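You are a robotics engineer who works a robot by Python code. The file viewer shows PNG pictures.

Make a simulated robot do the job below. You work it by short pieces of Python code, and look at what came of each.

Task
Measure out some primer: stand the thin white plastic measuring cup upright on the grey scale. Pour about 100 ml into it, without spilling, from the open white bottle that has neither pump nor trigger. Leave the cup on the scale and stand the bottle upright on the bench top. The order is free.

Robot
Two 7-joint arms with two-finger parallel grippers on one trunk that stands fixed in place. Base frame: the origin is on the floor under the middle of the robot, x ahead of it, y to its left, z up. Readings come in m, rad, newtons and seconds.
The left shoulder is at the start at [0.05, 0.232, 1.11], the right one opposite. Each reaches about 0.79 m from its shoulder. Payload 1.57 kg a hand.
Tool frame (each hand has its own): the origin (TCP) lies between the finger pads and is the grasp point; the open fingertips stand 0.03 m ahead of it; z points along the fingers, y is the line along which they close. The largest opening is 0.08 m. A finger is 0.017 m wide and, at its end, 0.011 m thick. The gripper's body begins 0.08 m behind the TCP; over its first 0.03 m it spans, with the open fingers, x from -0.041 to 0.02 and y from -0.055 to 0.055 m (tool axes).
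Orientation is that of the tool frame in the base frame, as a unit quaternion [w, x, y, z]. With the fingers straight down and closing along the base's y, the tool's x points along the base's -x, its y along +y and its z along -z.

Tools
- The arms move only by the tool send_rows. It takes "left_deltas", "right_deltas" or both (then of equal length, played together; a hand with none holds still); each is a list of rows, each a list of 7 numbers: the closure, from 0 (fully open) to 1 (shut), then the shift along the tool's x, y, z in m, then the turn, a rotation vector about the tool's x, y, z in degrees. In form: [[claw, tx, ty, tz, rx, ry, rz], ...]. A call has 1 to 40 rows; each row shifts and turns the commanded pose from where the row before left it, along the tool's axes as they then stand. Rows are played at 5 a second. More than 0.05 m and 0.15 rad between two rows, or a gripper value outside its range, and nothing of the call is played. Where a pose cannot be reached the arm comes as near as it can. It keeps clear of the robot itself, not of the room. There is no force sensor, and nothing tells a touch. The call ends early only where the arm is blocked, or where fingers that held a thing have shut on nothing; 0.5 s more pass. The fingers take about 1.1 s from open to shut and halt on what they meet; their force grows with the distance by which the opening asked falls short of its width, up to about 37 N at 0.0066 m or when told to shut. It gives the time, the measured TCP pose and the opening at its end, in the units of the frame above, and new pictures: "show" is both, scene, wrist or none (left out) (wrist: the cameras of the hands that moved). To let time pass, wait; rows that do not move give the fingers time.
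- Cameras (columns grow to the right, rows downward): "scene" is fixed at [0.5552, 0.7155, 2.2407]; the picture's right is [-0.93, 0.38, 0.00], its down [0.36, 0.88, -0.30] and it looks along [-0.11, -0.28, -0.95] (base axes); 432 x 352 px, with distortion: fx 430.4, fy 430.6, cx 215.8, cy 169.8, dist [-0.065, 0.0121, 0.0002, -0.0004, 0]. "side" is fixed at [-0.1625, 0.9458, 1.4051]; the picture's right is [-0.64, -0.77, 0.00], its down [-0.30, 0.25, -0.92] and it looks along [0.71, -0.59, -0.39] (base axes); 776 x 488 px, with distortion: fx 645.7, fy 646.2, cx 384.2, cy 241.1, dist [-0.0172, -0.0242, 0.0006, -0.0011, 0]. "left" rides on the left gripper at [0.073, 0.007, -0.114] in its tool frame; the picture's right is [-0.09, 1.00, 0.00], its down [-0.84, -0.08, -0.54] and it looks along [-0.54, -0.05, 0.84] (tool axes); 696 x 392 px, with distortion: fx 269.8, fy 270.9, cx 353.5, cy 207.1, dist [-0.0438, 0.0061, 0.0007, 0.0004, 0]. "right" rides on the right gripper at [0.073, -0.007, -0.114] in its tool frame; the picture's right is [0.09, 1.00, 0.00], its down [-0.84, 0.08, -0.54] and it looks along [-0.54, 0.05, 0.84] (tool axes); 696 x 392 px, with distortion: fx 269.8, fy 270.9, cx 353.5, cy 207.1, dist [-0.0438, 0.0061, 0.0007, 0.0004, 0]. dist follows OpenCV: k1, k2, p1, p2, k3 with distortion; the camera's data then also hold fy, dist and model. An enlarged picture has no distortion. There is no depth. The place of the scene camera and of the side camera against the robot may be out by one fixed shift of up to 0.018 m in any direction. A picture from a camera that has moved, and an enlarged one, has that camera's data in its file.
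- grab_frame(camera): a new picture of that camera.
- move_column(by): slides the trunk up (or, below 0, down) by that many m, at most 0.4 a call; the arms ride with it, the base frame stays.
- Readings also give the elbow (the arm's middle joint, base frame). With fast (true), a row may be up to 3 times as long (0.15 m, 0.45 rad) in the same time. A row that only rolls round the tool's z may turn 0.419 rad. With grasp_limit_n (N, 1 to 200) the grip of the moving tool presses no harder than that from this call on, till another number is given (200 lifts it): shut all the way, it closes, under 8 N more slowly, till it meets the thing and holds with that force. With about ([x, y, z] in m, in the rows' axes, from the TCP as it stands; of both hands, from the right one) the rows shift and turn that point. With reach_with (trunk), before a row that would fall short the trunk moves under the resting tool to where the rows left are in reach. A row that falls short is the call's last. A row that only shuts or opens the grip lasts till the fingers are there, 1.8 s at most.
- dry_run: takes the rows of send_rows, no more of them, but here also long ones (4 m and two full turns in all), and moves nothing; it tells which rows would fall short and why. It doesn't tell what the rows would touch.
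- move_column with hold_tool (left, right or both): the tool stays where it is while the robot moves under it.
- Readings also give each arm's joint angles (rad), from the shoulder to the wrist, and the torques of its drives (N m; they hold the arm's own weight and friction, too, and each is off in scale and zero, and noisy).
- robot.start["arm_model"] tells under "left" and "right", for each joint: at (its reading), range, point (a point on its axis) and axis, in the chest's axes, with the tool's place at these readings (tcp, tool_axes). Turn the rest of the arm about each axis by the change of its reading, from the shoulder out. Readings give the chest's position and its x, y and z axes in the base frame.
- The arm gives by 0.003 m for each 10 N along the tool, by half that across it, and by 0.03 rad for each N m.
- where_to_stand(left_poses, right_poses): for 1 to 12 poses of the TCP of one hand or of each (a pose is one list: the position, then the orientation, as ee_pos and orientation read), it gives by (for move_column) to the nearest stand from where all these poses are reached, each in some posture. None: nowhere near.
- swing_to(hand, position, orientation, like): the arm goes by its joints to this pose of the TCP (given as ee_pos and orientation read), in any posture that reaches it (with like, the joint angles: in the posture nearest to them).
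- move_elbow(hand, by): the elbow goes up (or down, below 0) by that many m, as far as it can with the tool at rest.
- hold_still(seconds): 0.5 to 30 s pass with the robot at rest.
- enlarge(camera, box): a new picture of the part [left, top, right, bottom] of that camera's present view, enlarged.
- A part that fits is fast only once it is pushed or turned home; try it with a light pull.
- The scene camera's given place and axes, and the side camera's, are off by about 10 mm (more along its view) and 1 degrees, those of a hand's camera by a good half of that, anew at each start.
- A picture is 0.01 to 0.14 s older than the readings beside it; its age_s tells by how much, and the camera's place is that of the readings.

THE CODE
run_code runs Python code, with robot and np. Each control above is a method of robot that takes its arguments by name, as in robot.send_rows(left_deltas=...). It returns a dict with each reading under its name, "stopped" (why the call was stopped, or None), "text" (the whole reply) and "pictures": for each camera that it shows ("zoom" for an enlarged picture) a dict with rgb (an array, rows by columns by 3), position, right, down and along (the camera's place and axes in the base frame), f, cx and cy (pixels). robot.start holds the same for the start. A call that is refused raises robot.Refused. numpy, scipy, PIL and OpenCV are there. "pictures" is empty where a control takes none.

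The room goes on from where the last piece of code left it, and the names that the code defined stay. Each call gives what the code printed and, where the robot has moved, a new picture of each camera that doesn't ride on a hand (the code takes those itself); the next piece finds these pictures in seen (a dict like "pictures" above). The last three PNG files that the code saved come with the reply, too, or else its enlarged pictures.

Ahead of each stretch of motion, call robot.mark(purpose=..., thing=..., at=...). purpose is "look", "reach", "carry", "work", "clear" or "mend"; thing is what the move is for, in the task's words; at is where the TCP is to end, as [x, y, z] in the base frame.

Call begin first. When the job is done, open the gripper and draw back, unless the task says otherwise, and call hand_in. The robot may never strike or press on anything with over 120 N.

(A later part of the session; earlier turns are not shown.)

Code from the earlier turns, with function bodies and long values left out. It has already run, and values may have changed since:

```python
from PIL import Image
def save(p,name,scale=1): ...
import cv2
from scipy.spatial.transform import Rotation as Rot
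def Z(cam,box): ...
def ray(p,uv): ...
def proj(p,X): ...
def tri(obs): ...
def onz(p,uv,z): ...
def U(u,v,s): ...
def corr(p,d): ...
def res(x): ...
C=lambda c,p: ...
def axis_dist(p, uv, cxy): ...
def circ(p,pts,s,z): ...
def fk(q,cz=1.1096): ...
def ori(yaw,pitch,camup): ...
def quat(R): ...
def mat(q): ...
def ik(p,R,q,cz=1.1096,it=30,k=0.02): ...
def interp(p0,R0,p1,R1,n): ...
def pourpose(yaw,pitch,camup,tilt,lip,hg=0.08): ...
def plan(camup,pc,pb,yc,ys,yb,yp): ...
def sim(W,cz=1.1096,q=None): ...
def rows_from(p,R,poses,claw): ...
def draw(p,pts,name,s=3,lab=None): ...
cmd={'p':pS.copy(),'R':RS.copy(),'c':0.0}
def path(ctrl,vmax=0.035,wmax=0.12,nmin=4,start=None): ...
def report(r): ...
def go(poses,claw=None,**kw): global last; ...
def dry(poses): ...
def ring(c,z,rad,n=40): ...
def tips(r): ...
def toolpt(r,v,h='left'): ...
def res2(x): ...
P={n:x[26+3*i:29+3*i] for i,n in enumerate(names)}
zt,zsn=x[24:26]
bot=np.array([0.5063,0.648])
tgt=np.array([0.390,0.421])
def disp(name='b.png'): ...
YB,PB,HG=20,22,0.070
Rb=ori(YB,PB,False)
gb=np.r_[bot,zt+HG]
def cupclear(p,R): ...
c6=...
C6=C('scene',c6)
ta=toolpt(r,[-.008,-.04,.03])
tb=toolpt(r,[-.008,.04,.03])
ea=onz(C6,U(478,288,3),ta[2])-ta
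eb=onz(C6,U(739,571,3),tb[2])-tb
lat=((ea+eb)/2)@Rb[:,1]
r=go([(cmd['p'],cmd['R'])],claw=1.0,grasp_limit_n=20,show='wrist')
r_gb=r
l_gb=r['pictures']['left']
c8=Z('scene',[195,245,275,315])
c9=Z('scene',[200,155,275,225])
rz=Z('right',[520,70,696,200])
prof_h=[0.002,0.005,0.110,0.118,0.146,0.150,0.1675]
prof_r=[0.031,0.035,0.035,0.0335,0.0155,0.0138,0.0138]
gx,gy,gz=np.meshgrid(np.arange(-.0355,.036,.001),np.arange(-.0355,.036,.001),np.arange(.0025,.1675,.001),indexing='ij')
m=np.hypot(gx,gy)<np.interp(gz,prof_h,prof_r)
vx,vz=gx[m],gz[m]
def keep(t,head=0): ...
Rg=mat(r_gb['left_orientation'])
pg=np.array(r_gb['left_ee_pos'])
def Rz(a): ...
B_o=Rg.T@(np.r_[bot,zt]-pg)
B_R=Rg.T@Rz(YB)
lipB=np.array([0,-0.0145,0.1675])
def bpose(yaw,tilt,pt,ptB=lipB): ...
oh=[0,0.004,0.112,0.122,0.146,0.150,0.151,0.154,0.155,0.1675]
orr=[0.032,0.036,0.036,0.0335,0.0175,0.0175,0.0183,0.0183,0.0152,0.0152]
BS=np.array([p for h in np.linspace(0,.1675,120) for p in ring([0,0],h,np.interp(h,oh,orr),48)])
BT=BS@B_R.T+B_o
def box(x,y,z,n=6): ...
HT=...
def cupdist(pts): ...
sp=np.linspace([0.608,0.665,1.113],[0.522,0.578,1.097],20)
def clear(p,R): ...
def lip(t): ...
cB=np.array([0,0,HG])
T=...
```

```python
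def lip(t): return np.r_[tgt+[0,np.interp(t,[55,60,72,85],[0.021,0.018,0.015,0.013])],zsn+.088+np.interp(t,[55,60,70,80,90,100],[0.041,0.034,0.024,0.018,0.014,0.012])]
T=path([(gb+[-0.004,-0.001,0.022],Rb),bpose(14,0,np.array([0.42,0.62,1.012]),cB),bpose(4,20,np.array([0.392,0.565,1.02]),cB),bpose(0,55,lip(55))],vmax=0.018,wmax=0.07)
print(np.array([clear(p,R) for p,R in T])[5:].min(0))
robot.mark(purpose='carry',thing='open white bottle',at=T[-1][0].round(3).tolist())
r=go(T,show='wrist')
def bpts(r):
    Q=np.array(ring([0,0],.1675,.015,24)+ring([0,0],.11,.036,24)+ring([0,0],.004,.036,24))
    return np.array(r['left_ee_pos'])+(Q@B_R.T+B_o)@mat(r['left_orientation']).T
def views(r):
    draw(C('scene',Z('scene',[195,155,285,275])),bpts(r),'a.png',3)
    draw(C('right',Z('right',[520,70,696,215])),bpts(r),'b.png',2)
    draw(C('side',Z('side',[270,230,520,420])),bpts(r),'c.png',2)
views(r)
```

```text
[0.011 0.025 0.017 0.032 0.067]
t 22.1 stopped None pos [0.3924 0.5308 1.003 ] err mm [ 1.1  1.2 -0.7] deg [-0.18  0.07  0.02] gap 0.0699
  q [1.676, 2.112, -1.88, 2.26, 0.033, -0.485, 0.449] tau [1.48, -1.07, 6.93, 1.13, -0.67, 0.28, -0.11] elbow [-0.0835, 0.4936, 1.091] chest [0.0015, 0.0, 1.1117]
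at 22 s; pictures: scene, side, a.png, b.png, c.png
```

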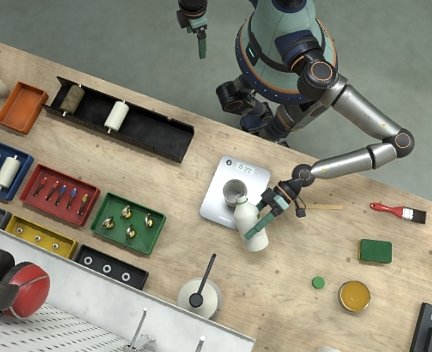

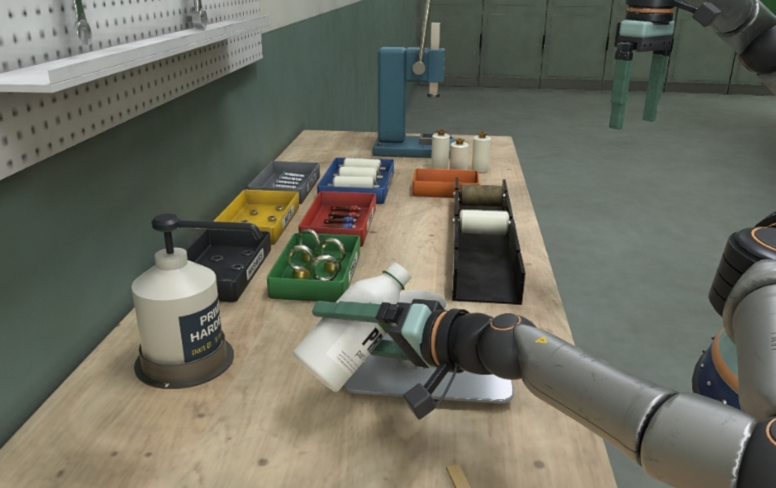

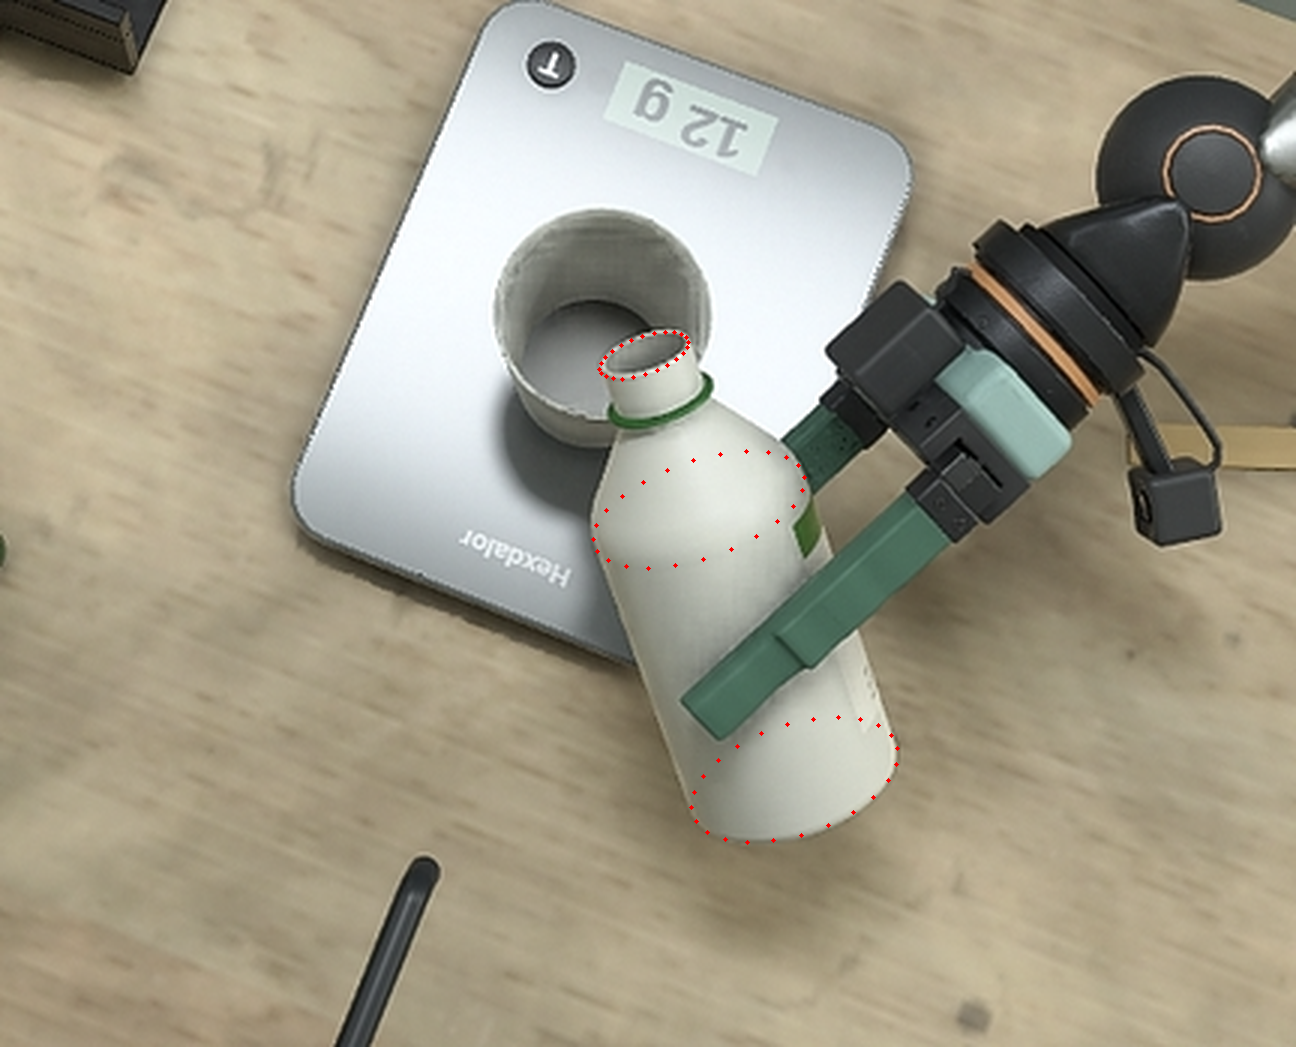

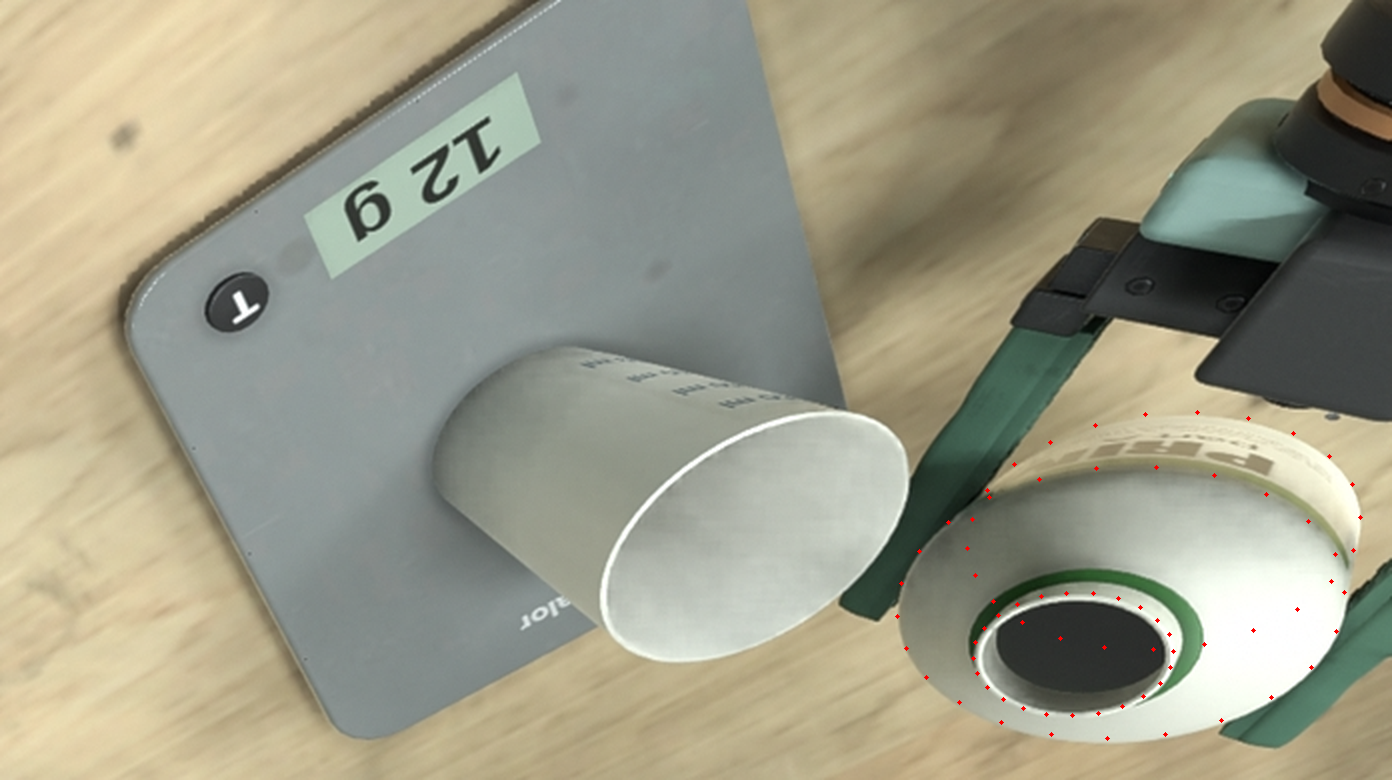

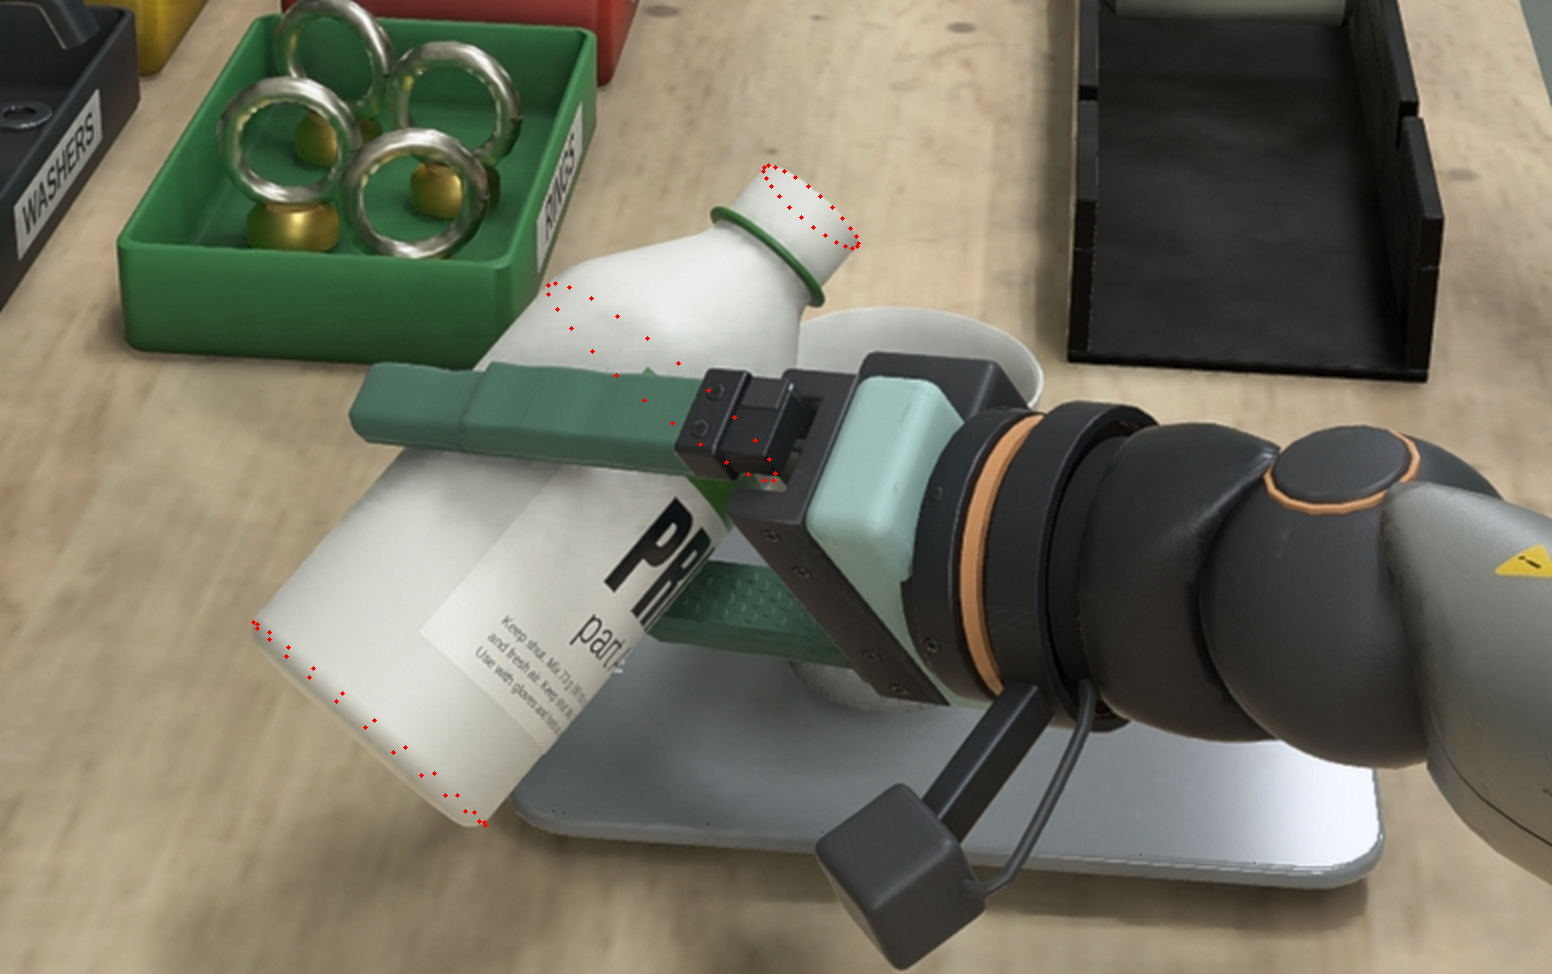

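```python
tilt=55
def tilt_to(t1,rate=1.5,extra=0):
    global tilt
    n=max(2,int(np.ceil(abs(t1-tilt)/rate))+1)
    i=np.arange(n)+.5;w=np.minimum(1,np.minimum(i/1.0,(n-i)/2.0));ts=tilt+(t1-tilt)*np.cumsum(w)/w.sum()
    r=go([bpose(0,t,lip(t)) for t in list(ts)+[t1]*extra]);tilt=t1;return r
robot.mark(purpose='work',thing='pour about 100 ml of primer into the measuring cup',at=bpose(0,82,lip(82))[0].round(3).tolist())
r=tilt_to(70,1.6)
save(Z('right',[520,70,696,215]),'b.png',2);save(Z('right',[620,145,690,200]),'c.png',2);save(Z('scene',[210,155,265,220]),'a.png',2)
```

```text
t 24.7 stopped None pos [0.3923 0.5322 1.0104] err mm [ 1.  -0.2 -0.4] deg [ 0.08 -0.17  0.  ] gap 0.0699
  q [1.735, 2.108, -1.969, 2.271, -0.223, -0.552, 0.394] tau [2.18, -1.74, 6.49, 1.47, -0.9, -0.16, -0.02] elbow [-0.0845, 0.4937, 1.0815] chest [0.0016, 0.0001, 1.1117]
at 25 s; pictures: scene, side, b.png, c.png, a.png
```

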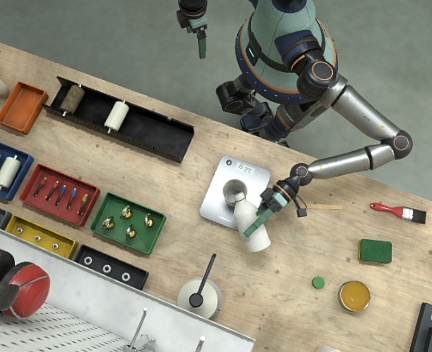

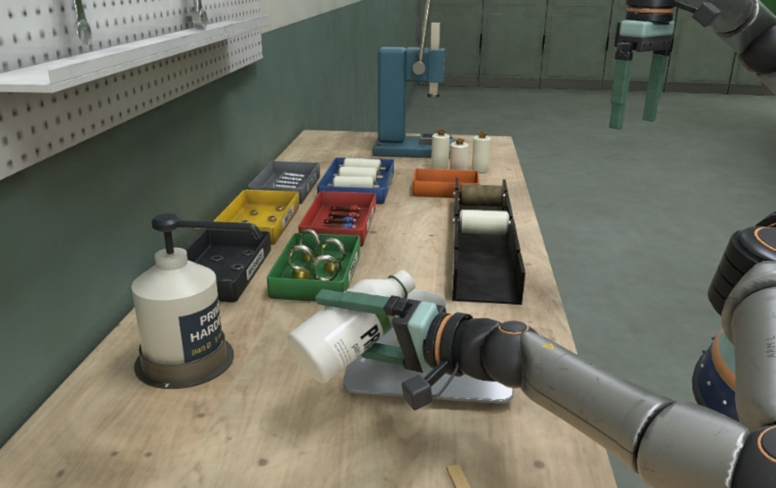

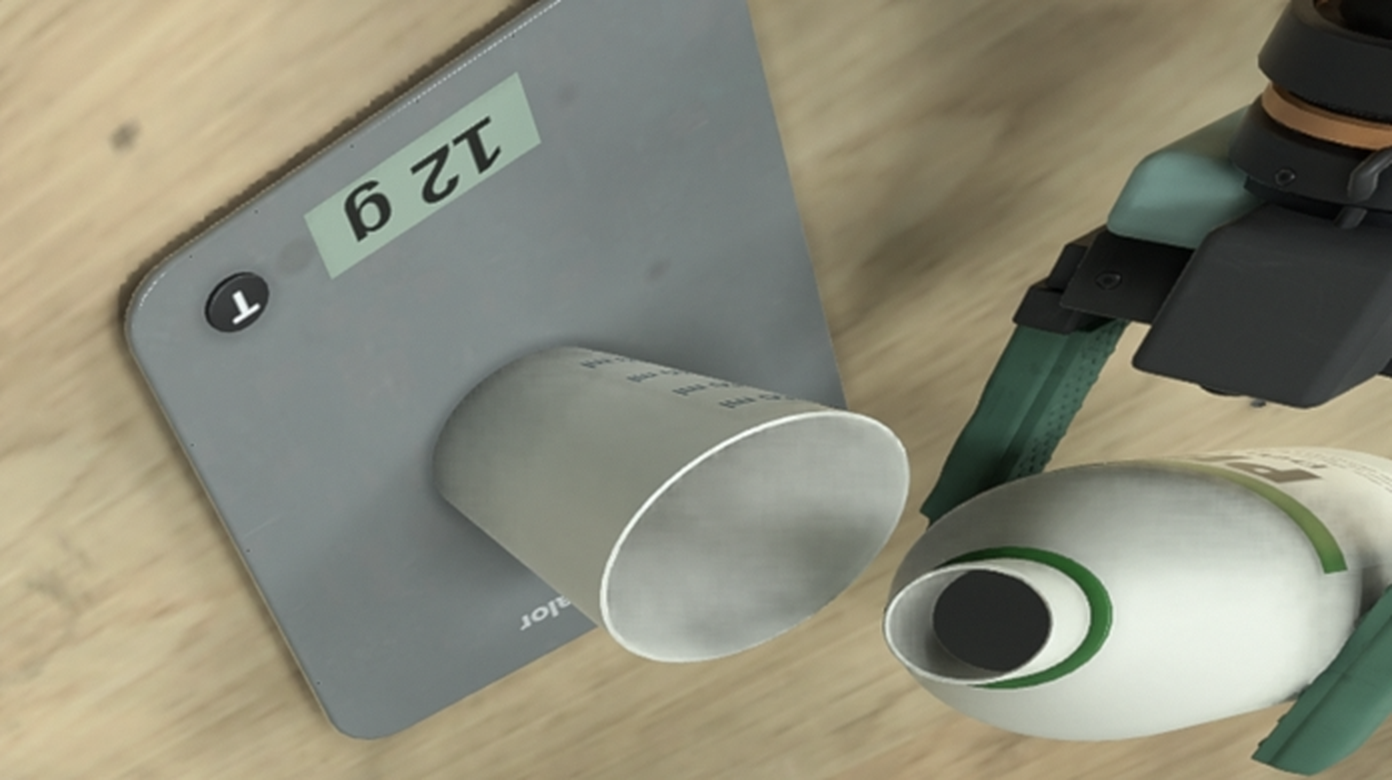

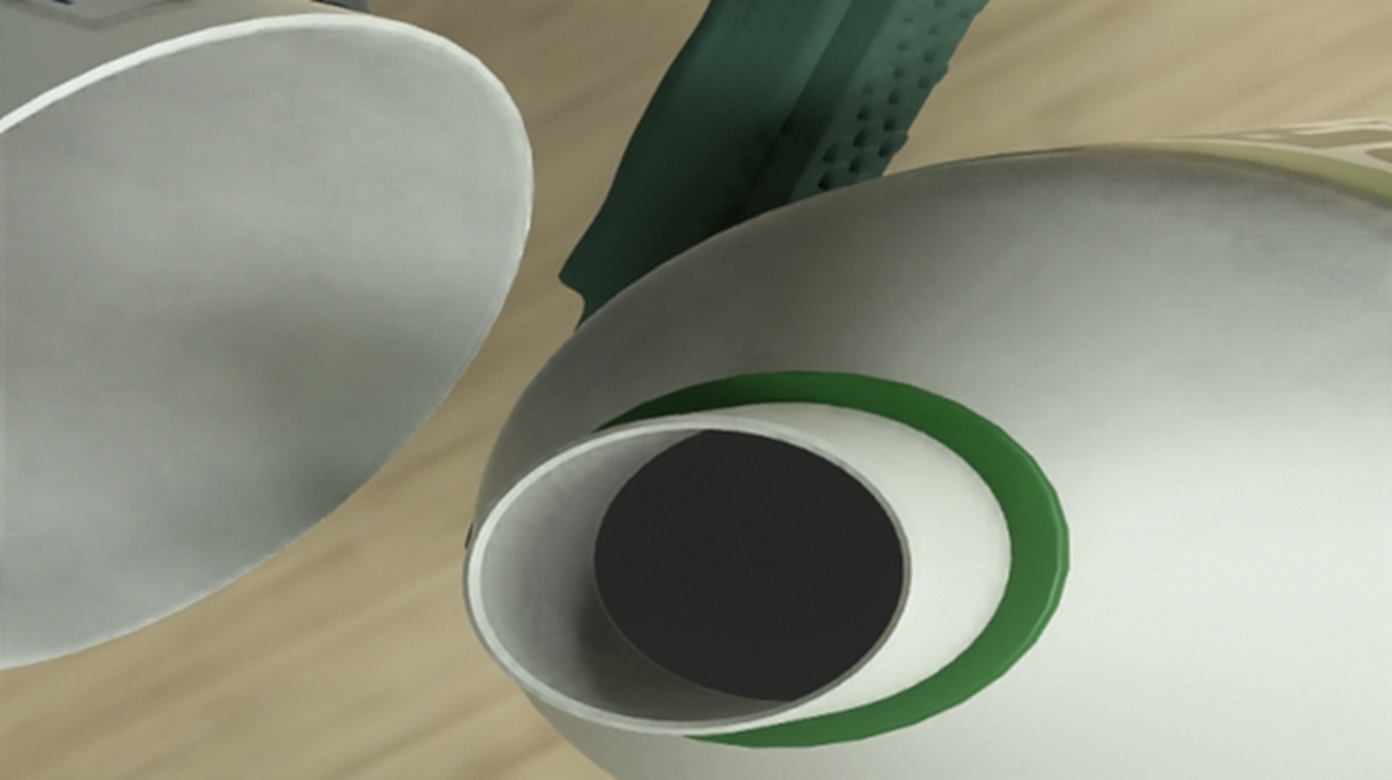

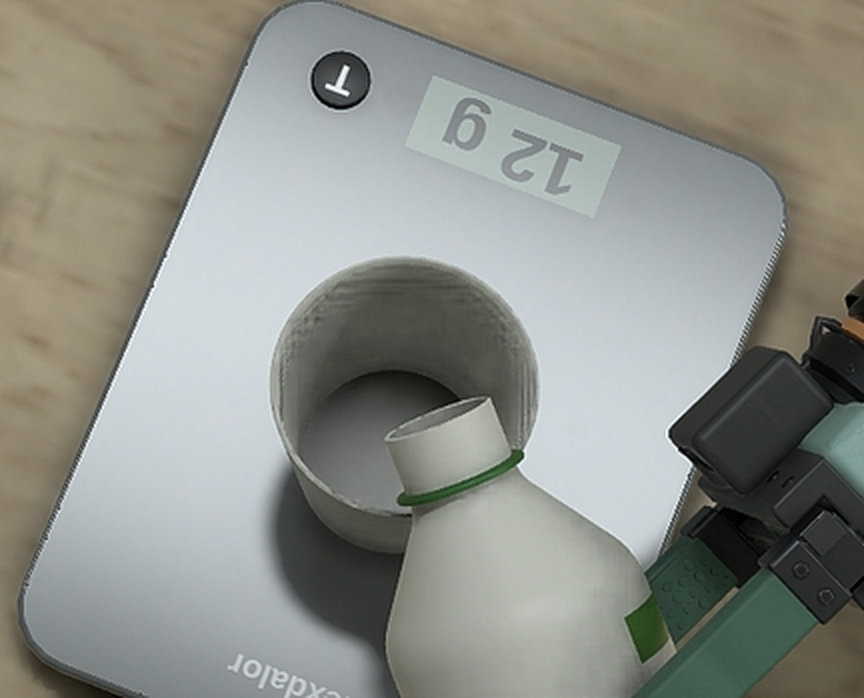

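```python
def rect(p):
    im=p['rgb'].astype(int)
    src=proj(C('right',p),np.array([P[k] for k in ('d2','d3','d4','d1')])).astype(np.float32)
    H=cv2.getPerspectiveTransform(src,np.float32([[0,0],[200,0],[200,80],[0,80]]))
    return cv2.warpPerspective(p['rgb'],H,(200,80))
BOX=[520,70,696,215]
ref=cv2.cvtColor(rect(Z('right',BOX)),cv2.COLOR_RGB2GRAY)[8:72,20:180]
def same(d): return cv2.matchTemplate(cv2.cvtColor(d,cv2.COLOR_RGB2GRAY),ref,cv2.TM_CCOEFF_NORMED).max()
print(same(rect(Z('right',BOX))))
log=[]
def sheet(log,name='a.png'):
    tiles=[]
    for t,ti,p in log:
        a=np.zeros((280,300,3),np.uint8);a[:80,:200]=rect(p);a[80:]=p['rgb'][180:380,290:590]
        cv2.putText(a,f'{t}s',(205,30),0,.7,(255,255,0),2);cv2.putText(a,f'{ti:.1f}',(205,65),0,.7,(255,255,0),2);tiles.append(a)
    while len(tiles)%4:tiles.append(tiles[0]*0)
    Image.fromarray(np.vstack([np.hstack(tiles[i:i+4]) for i in range(0,len(tiles),4)])).save(name)
while tilt<88:
    r=tilt_to(tilt+(3 if tilt<72 else 1.5),1.5)
    p=Z('right',BOX);log.append((r['clock'],tilt,p));s=same(rect(p));print(tilt,s)
    if s<0.965 or r['stopped']:break
sheet(log);save(Z('right',BOX),'b.png',2);save(Z('scene',[210,155,265,220]),'c.png',2)
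```

```text
0.9998471
t 25.7 stopped None pos [0.3918 0.5311 1.0129] err mm [ 0.5 -1.5 -1.2] deg [-0.13 -0.26  0.1 ] gap 0.0699
  q [1.756, 2.117, -1.979, 2.281, -0.234, -0.564, 0.342] tau [2.0, -2.68, 6.71, 1.42, -0.83, 0.0, -0.02] elbow [-0.0791, 0.4933, 1.0772] chest [-0.0005, 0.001, 1.109]
73 0.9977761
t 26.8 stopped None pos [0.3921 0.5326 1.0177] err mm [ 0.8 -0.1  2. ] deg [-0.25 -0.12  0.06] gap 0.0699
  q [1.752, 2.114, -1.974, 2.279, -0.244, -0.565, 0.333] tau [2.18, -2.11, 6.32, 1.87, -0.89, -0.16, -0.12] elbow [-0.0857, 0.4946, 1.0748] chest [-0.0004, 0.0011, 1.109]
74.5 0.9994129
t 28.1 stopped None pos [0.3924 0.5324 1.0179] err mm [ 1.1 -0.4  0.5] deg [ 0.02 -0.11  0.24] gap 0.0699
  q [1.754, 2.114, -1.977, 2.279, -0.267, -0.571, 0.325] tau [2.2, -2.65, 6.63, 1.49, -0.88, -0.2, -0.03] elbow [-0.0857, 0.4946, 1.0748] chest [-0.0004, 0.001, 1.109]
76.0 0.99918824
t 29.6 stopped None pos [0.3932 0.5328 1.0195] err mm [1.9 0.1 0.5] deg [-0.21 -0.02 -0.04] gap 0.0699
  q [1.751, 2.114, -1.976, 2.281, -0.279, -0.576, 0.314] tau [2.28, -1.96, 6.83, 1.47, -0.91, -0.1, -0.1] elbow [-0.0857, 0.4946, 1.0748] chest [-0.0004, 0.001, 1.109]
77.5 0.9981713
t 30.9 stopped None pos [0.3935 0.5324 1.0214] err mm [ 2.2 -0.3  0.7] deg [ 0.05 -0.02  0.05] gap 0.0699
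  q [1.752, 2.112, -1.979, 2.283, -0.304, -0.583, 0.304] tau [2.12, -1.79, 6.45, 2.02, -0.88, -0.2, -0.02] elbow [-0.082, 0.4943, 1.0778] chest [-0.0004, 0.001, 1.109]
79.0 0.999182
t 32.3 stopped None pos [0.3922 0.5335 1.0224] err mm [ 0.9  1.  -0. ] deg [ 0.04 -0.14  0.08] gap 0.0699
  q [1.754, 2.115, -1.984, 2.283, -0.326, -0.581, 0.298] tau [2.02, -2.42, 6.77, 1.75, -0.81, -0.24, -0.07] elbow [-0.0853, 0.4914, 1.0764] chest [-0.0004, 0.0011, 1.109]
80.5 0.99924785
t 33.8 stopped None pos [0.392  0.5336 1.0245] err mm [0.7 1.3 0.1] deg [-0.24 -0.07  0.23] gap 0.0699
  q [1.749, 2.114, -1.976, 2.283, -0.333, -0.586, 0.286] tau [2.45, -1.92, 6.75, 1.5, -0.93, -0.15, -0.07] elbow [-0.0829, 0.4894, 1.0793] chest [-0.0004, 0.001, 1.109]
82.0 0.8073089
at 36 s; pictures: scene, side, a.png, b.png, c.png
```

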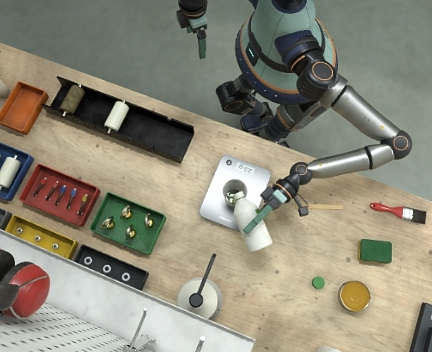

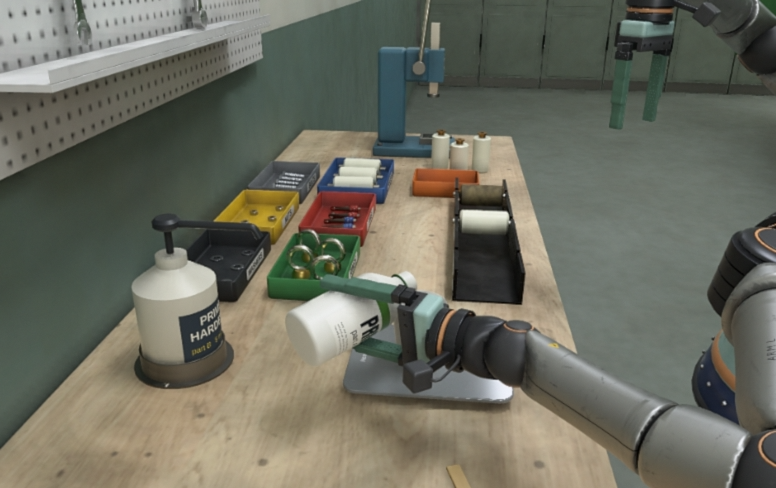

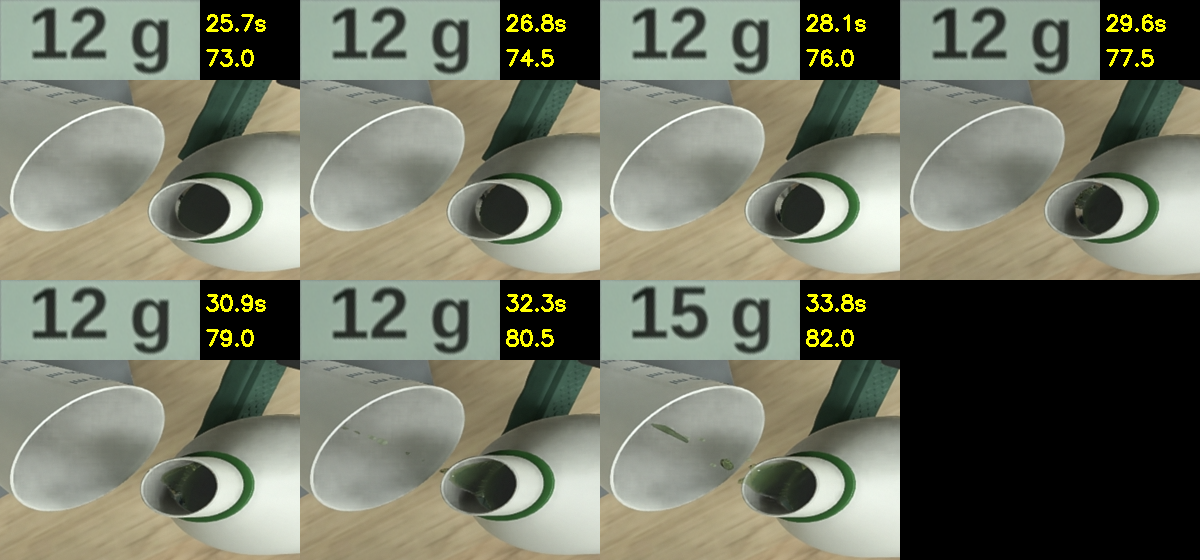

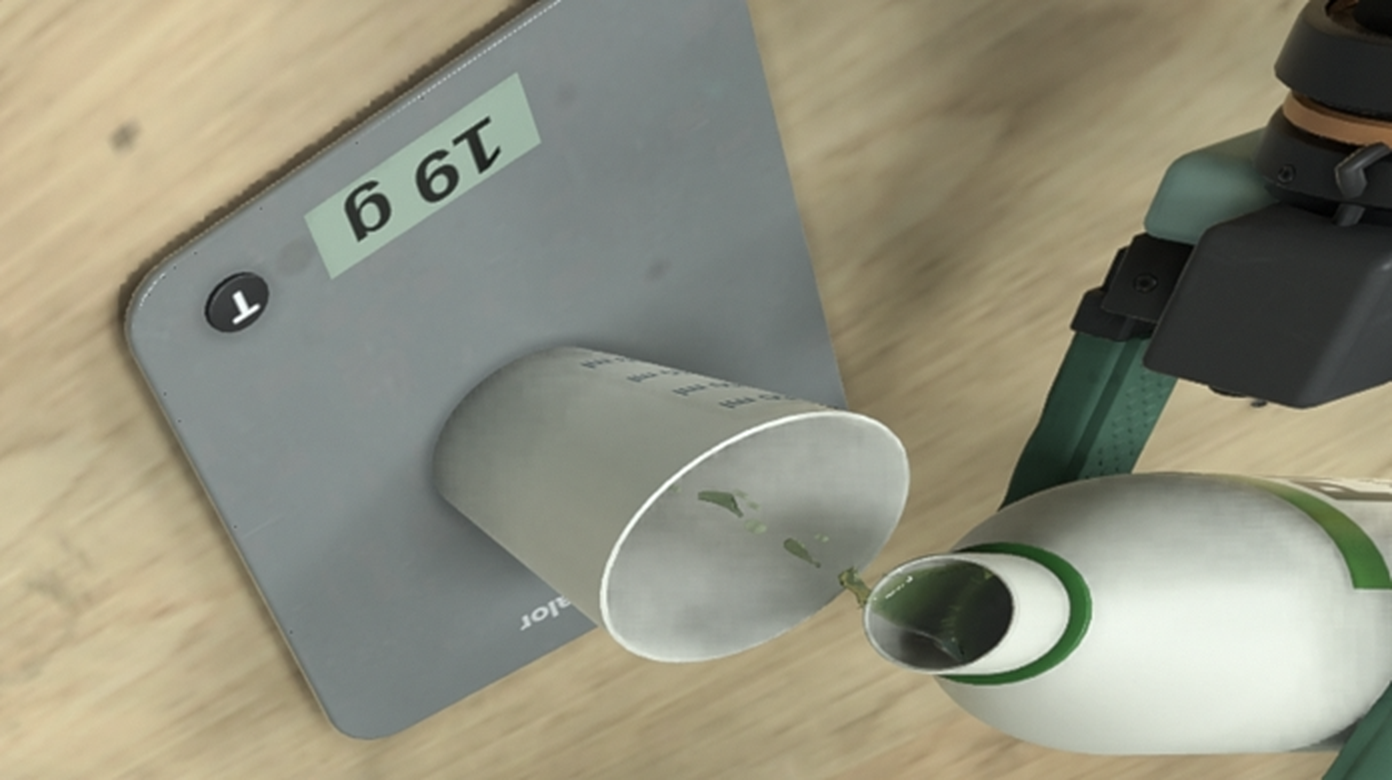

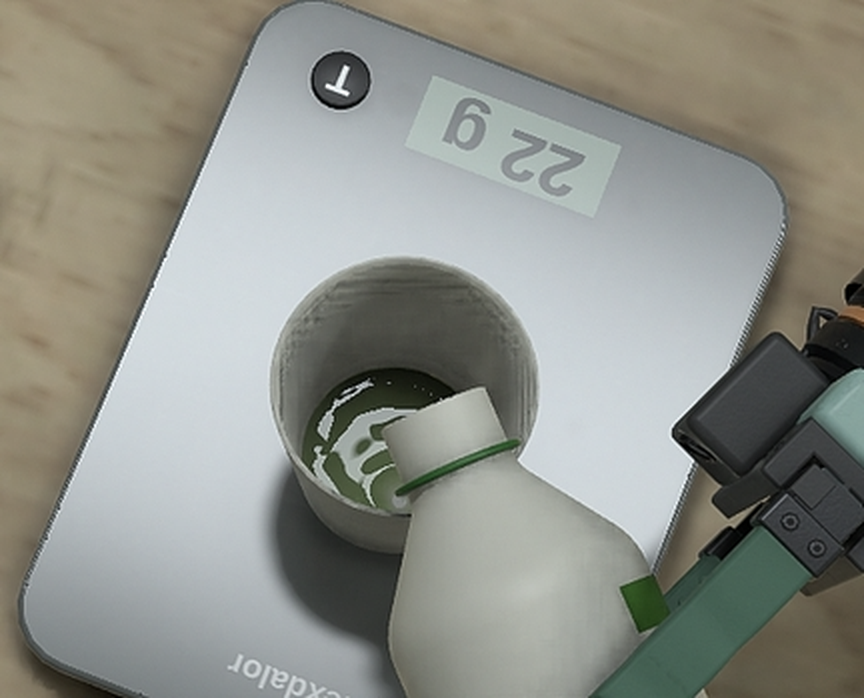

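```python
log=[]
r=tilt_to(85,0.6)
log.append((r['clock'],tilt,Z('right',BOX)))
for i in range(3):
    r=robot.hold_still(seconds=0.7);log.append((r['clock'],tilt,Z('right',BOX)))
sheet(log);save(Z('scene',[210,155,265,220]),'c.png',2)
```

```text
t 41.5 stopped None pos [0.3916 0.5321 1.0275] err mm [ 0.3  0.5 -0.8] deg [-0.25 -0.15  0.14] gap 0.0699
  q [1.754, 2.115, -1.988, 2.29, -0.382, -0.6, 0.274] tau [1.18, -1.86, 6.61, 1.87, -0.81, -0.14, -0.05] elbow [-0.0821, 0.4936, 1.0791] chest [-0.0004, 0.001, 1.109]
at 48 s; pictures: scene, side, a.png, c.png
```

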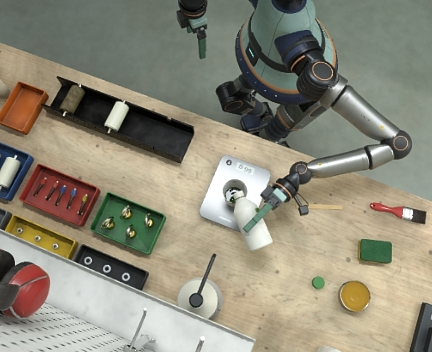

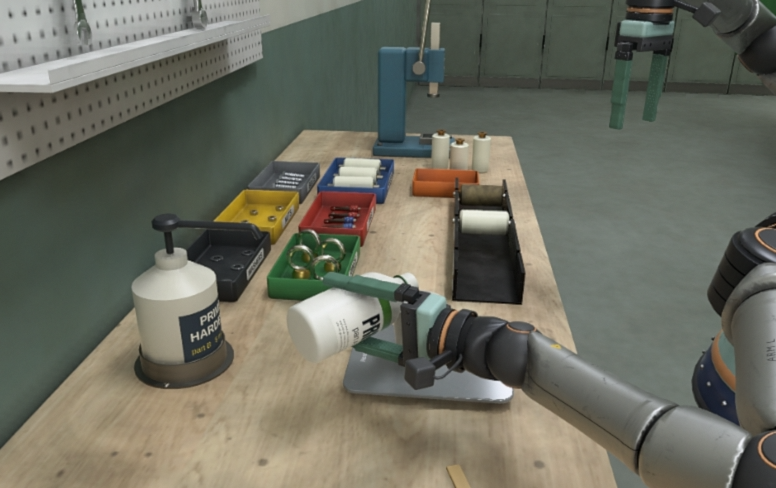

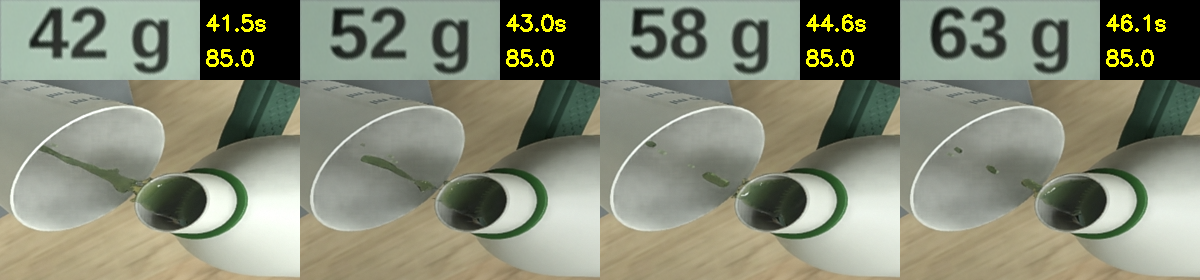

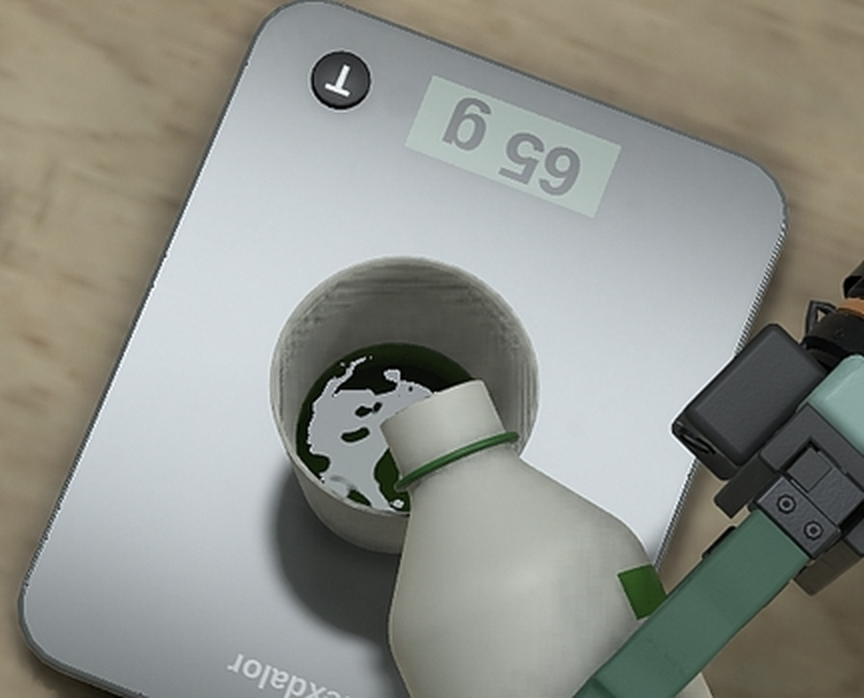

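```python
log=[]
r=tilt_to(87.3,0.6)
log.append((r['clock'],tilt,Z('right',BOX)))
for i in range(3):
    r=robot.hold_still(seconds=0.5);log.append((r['clock'],tilt,Z('right',BOX)))
sheet(log)
```

```text
t 52.4 stopped None pos [0.3921 0.5313 1.0308] err mm [ 0.8 -0.  -0.5] deg [-0.09 -0.15  0.12] gap 0.0698
  q [1.751, 2.112, -1.988, 2.292, -0.408, -0.609, 0.258] tau [1.37, -1.75, 6.51, 1.62, -0.82, -0.18, -0.05] elbow [-0.0817, 0.4937, 1.075] chest [-0.0005, 0.001, 1.109]
at 57 s; pictures: scene, side, a.png
```

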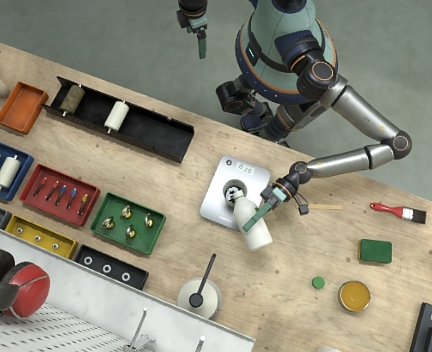

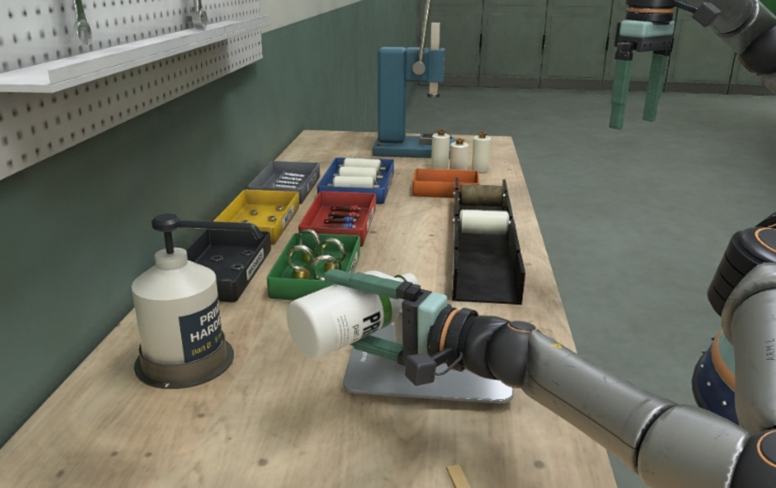

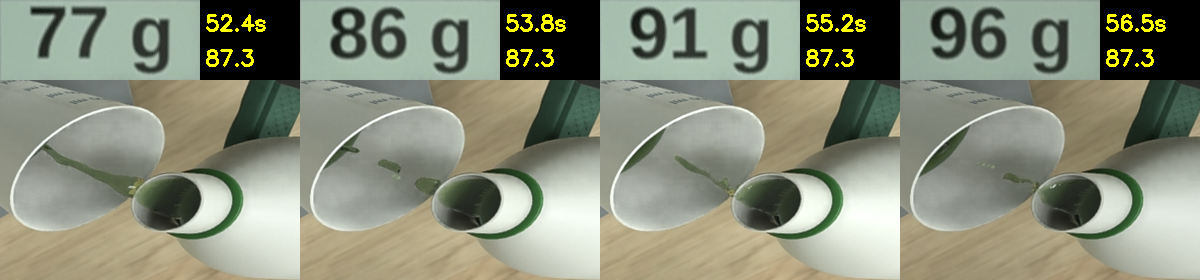

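```python
r=tilt_to(66,2.2)
save(Z('right',BOX),'b.png',2);save(Z('scene',[195,150,285,260]),'c.png',3)
```

```text
t 63.3 stopped None pos [0.3915 0.5322 1.0078] err mm [ 0.2  0.4 -0.4] deg [ 0.27 -0.14  0.27] gap 0.0698
  q [1.726, 2.112, -1.95, 2.272, -0.157, -0.539, 0.405] tau [1.93, -2.53, 6.09, 1.82, -0.79, -0.05, -0.01] elbow [-0.0846, 0.4934, 1.0814] chest [-0.0005, 0.0009, 1.109]
at 63 s; pictures: scene, side, b.png, c.png
```

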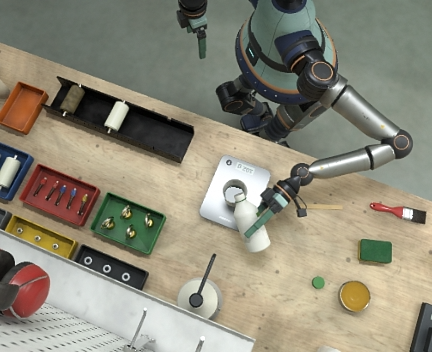

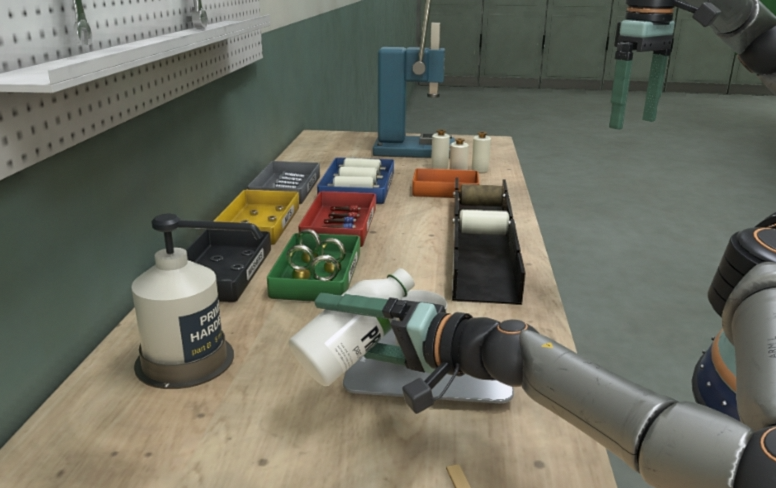

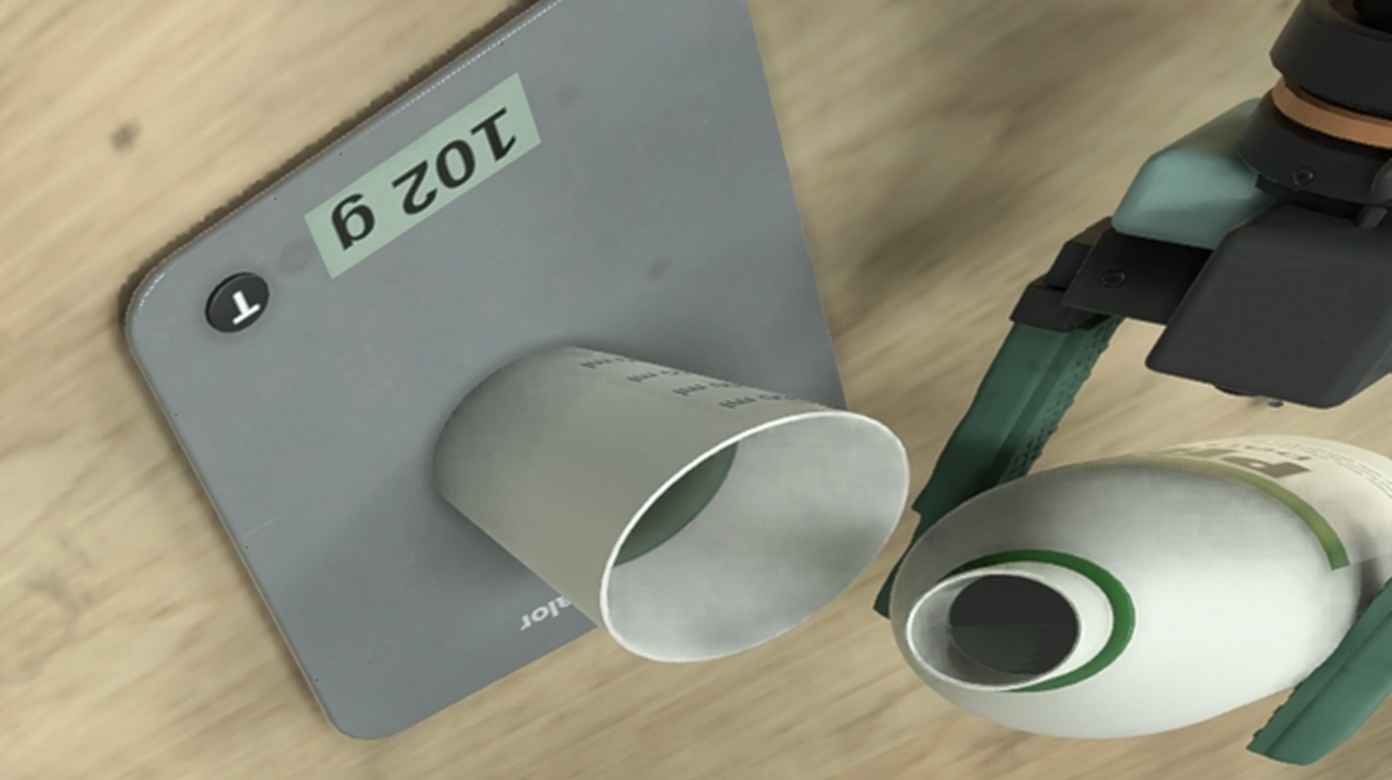

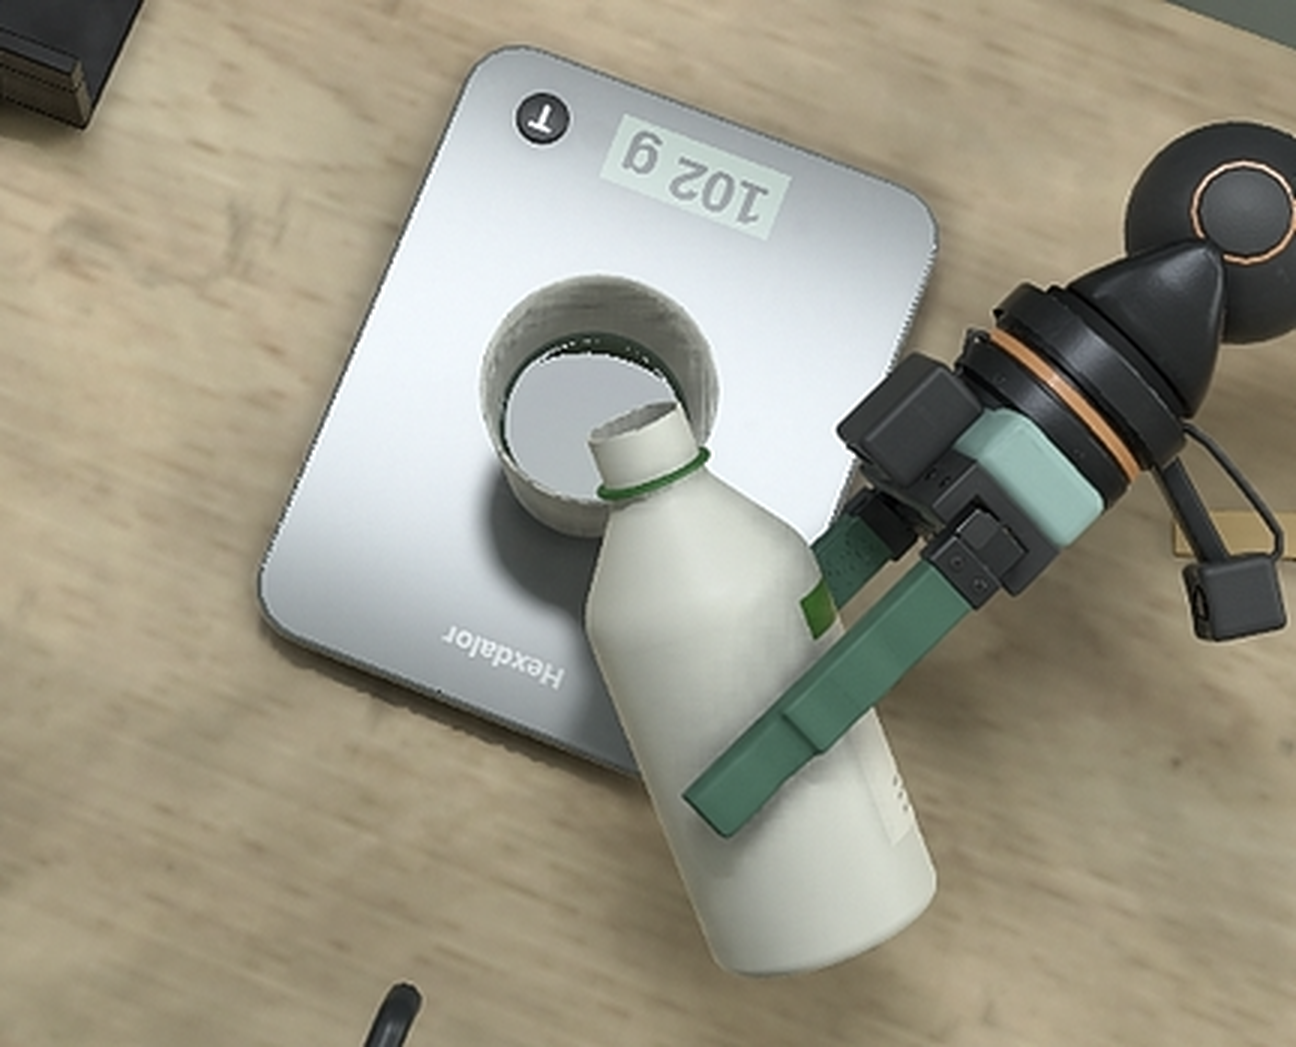

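```python
pz=C('right',Z('right',BOX))
hs=[]
for uv in [(735,452),(700,510),(640,556)]:
    o,d=ray(pz,U(*uv,2));X=o+np.linspace(.5,.65,1501)[:,None]*d;h=X[:,2]-zsn
    ins=(np.linalg.norm(X[:,:2]-tgt,axis=1)<np.interp(h,[0,.085],[.026,.0358]))&(h<.085)
    hs.append(h[ins].min())
print('level',np.round(hs,4),'100 ml line',P['g100'][2]-zt)
put=np.array([0.482,0.648])
pe,Re=bpose(YB,0,np.r_[put,zt+0.0003],np.zeros(3))
T=path([bpose(0,54,lip(55)+[0,0.003,0.004]),bpose(4,18,np.array([0.395,0.575,1.018]),cB),bpose(15,0,np.array([0.44,0.632,1.008]),cB),(pe+[0,0,0.022],Re),(pe,Re)],vmax=0.018,wmax=0.085)
cl=np.array([clear(p,R) for p,R in T]);print(cl.min(0),cl[:,2]);dry(T)
if abs(np.mean(hs)-0.039)<0.004 and cl[:,0].min()>0.007:
    robot.mark(purpose='carry',thing='open white bottle',at=pe.round(3).tolist())
    r=go(T,show='wrist')
    Image.fromarray(np.vstack([l_gb['rgb'],r['pictures']['left']['rgb']])).resize((1044,1176),Image.LANCZOS).save('a.png')
    save(Z('side',[150,260,350,440]),'b.png',2);save(Z('left',[230,0,430,100]),'c.png',2)
```

```text
level [0.0403 0.0399 0.0402] 100 ml line 0.03907953540095044
[ 0.009  0.026 -0.018 -0.005  0.06 ] [ 0.029  0.026  0.023  0.021  0.019  0.018  0.018  0.018  0.019  0.02
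  0.02   0.021  0.021  0.02   0.019  0.017  0.013  0.005 -0.007 -0.015
 -0.018]
21 every row is in reach
t 67.8 stopped None pos [0.4849 0.6475 0.9702] err mm [ 1.7 -1.  -1. ] deg [ 0.13 -0.04  0.24] gap 0.0698
  q [1.346, 1.714, -1.578, 1.592, 0.66, -0.262, 1.007] tau [6.43, 2.2, 6.94, -0.35, -0.34, 0.8, 0.02] elbow [0.0298, 0.5261, 1.1138] chest [-0.0004, 0.001, 1.1094]
at 68 s; pictures: scene, side, a.png, b.png, c.png
```

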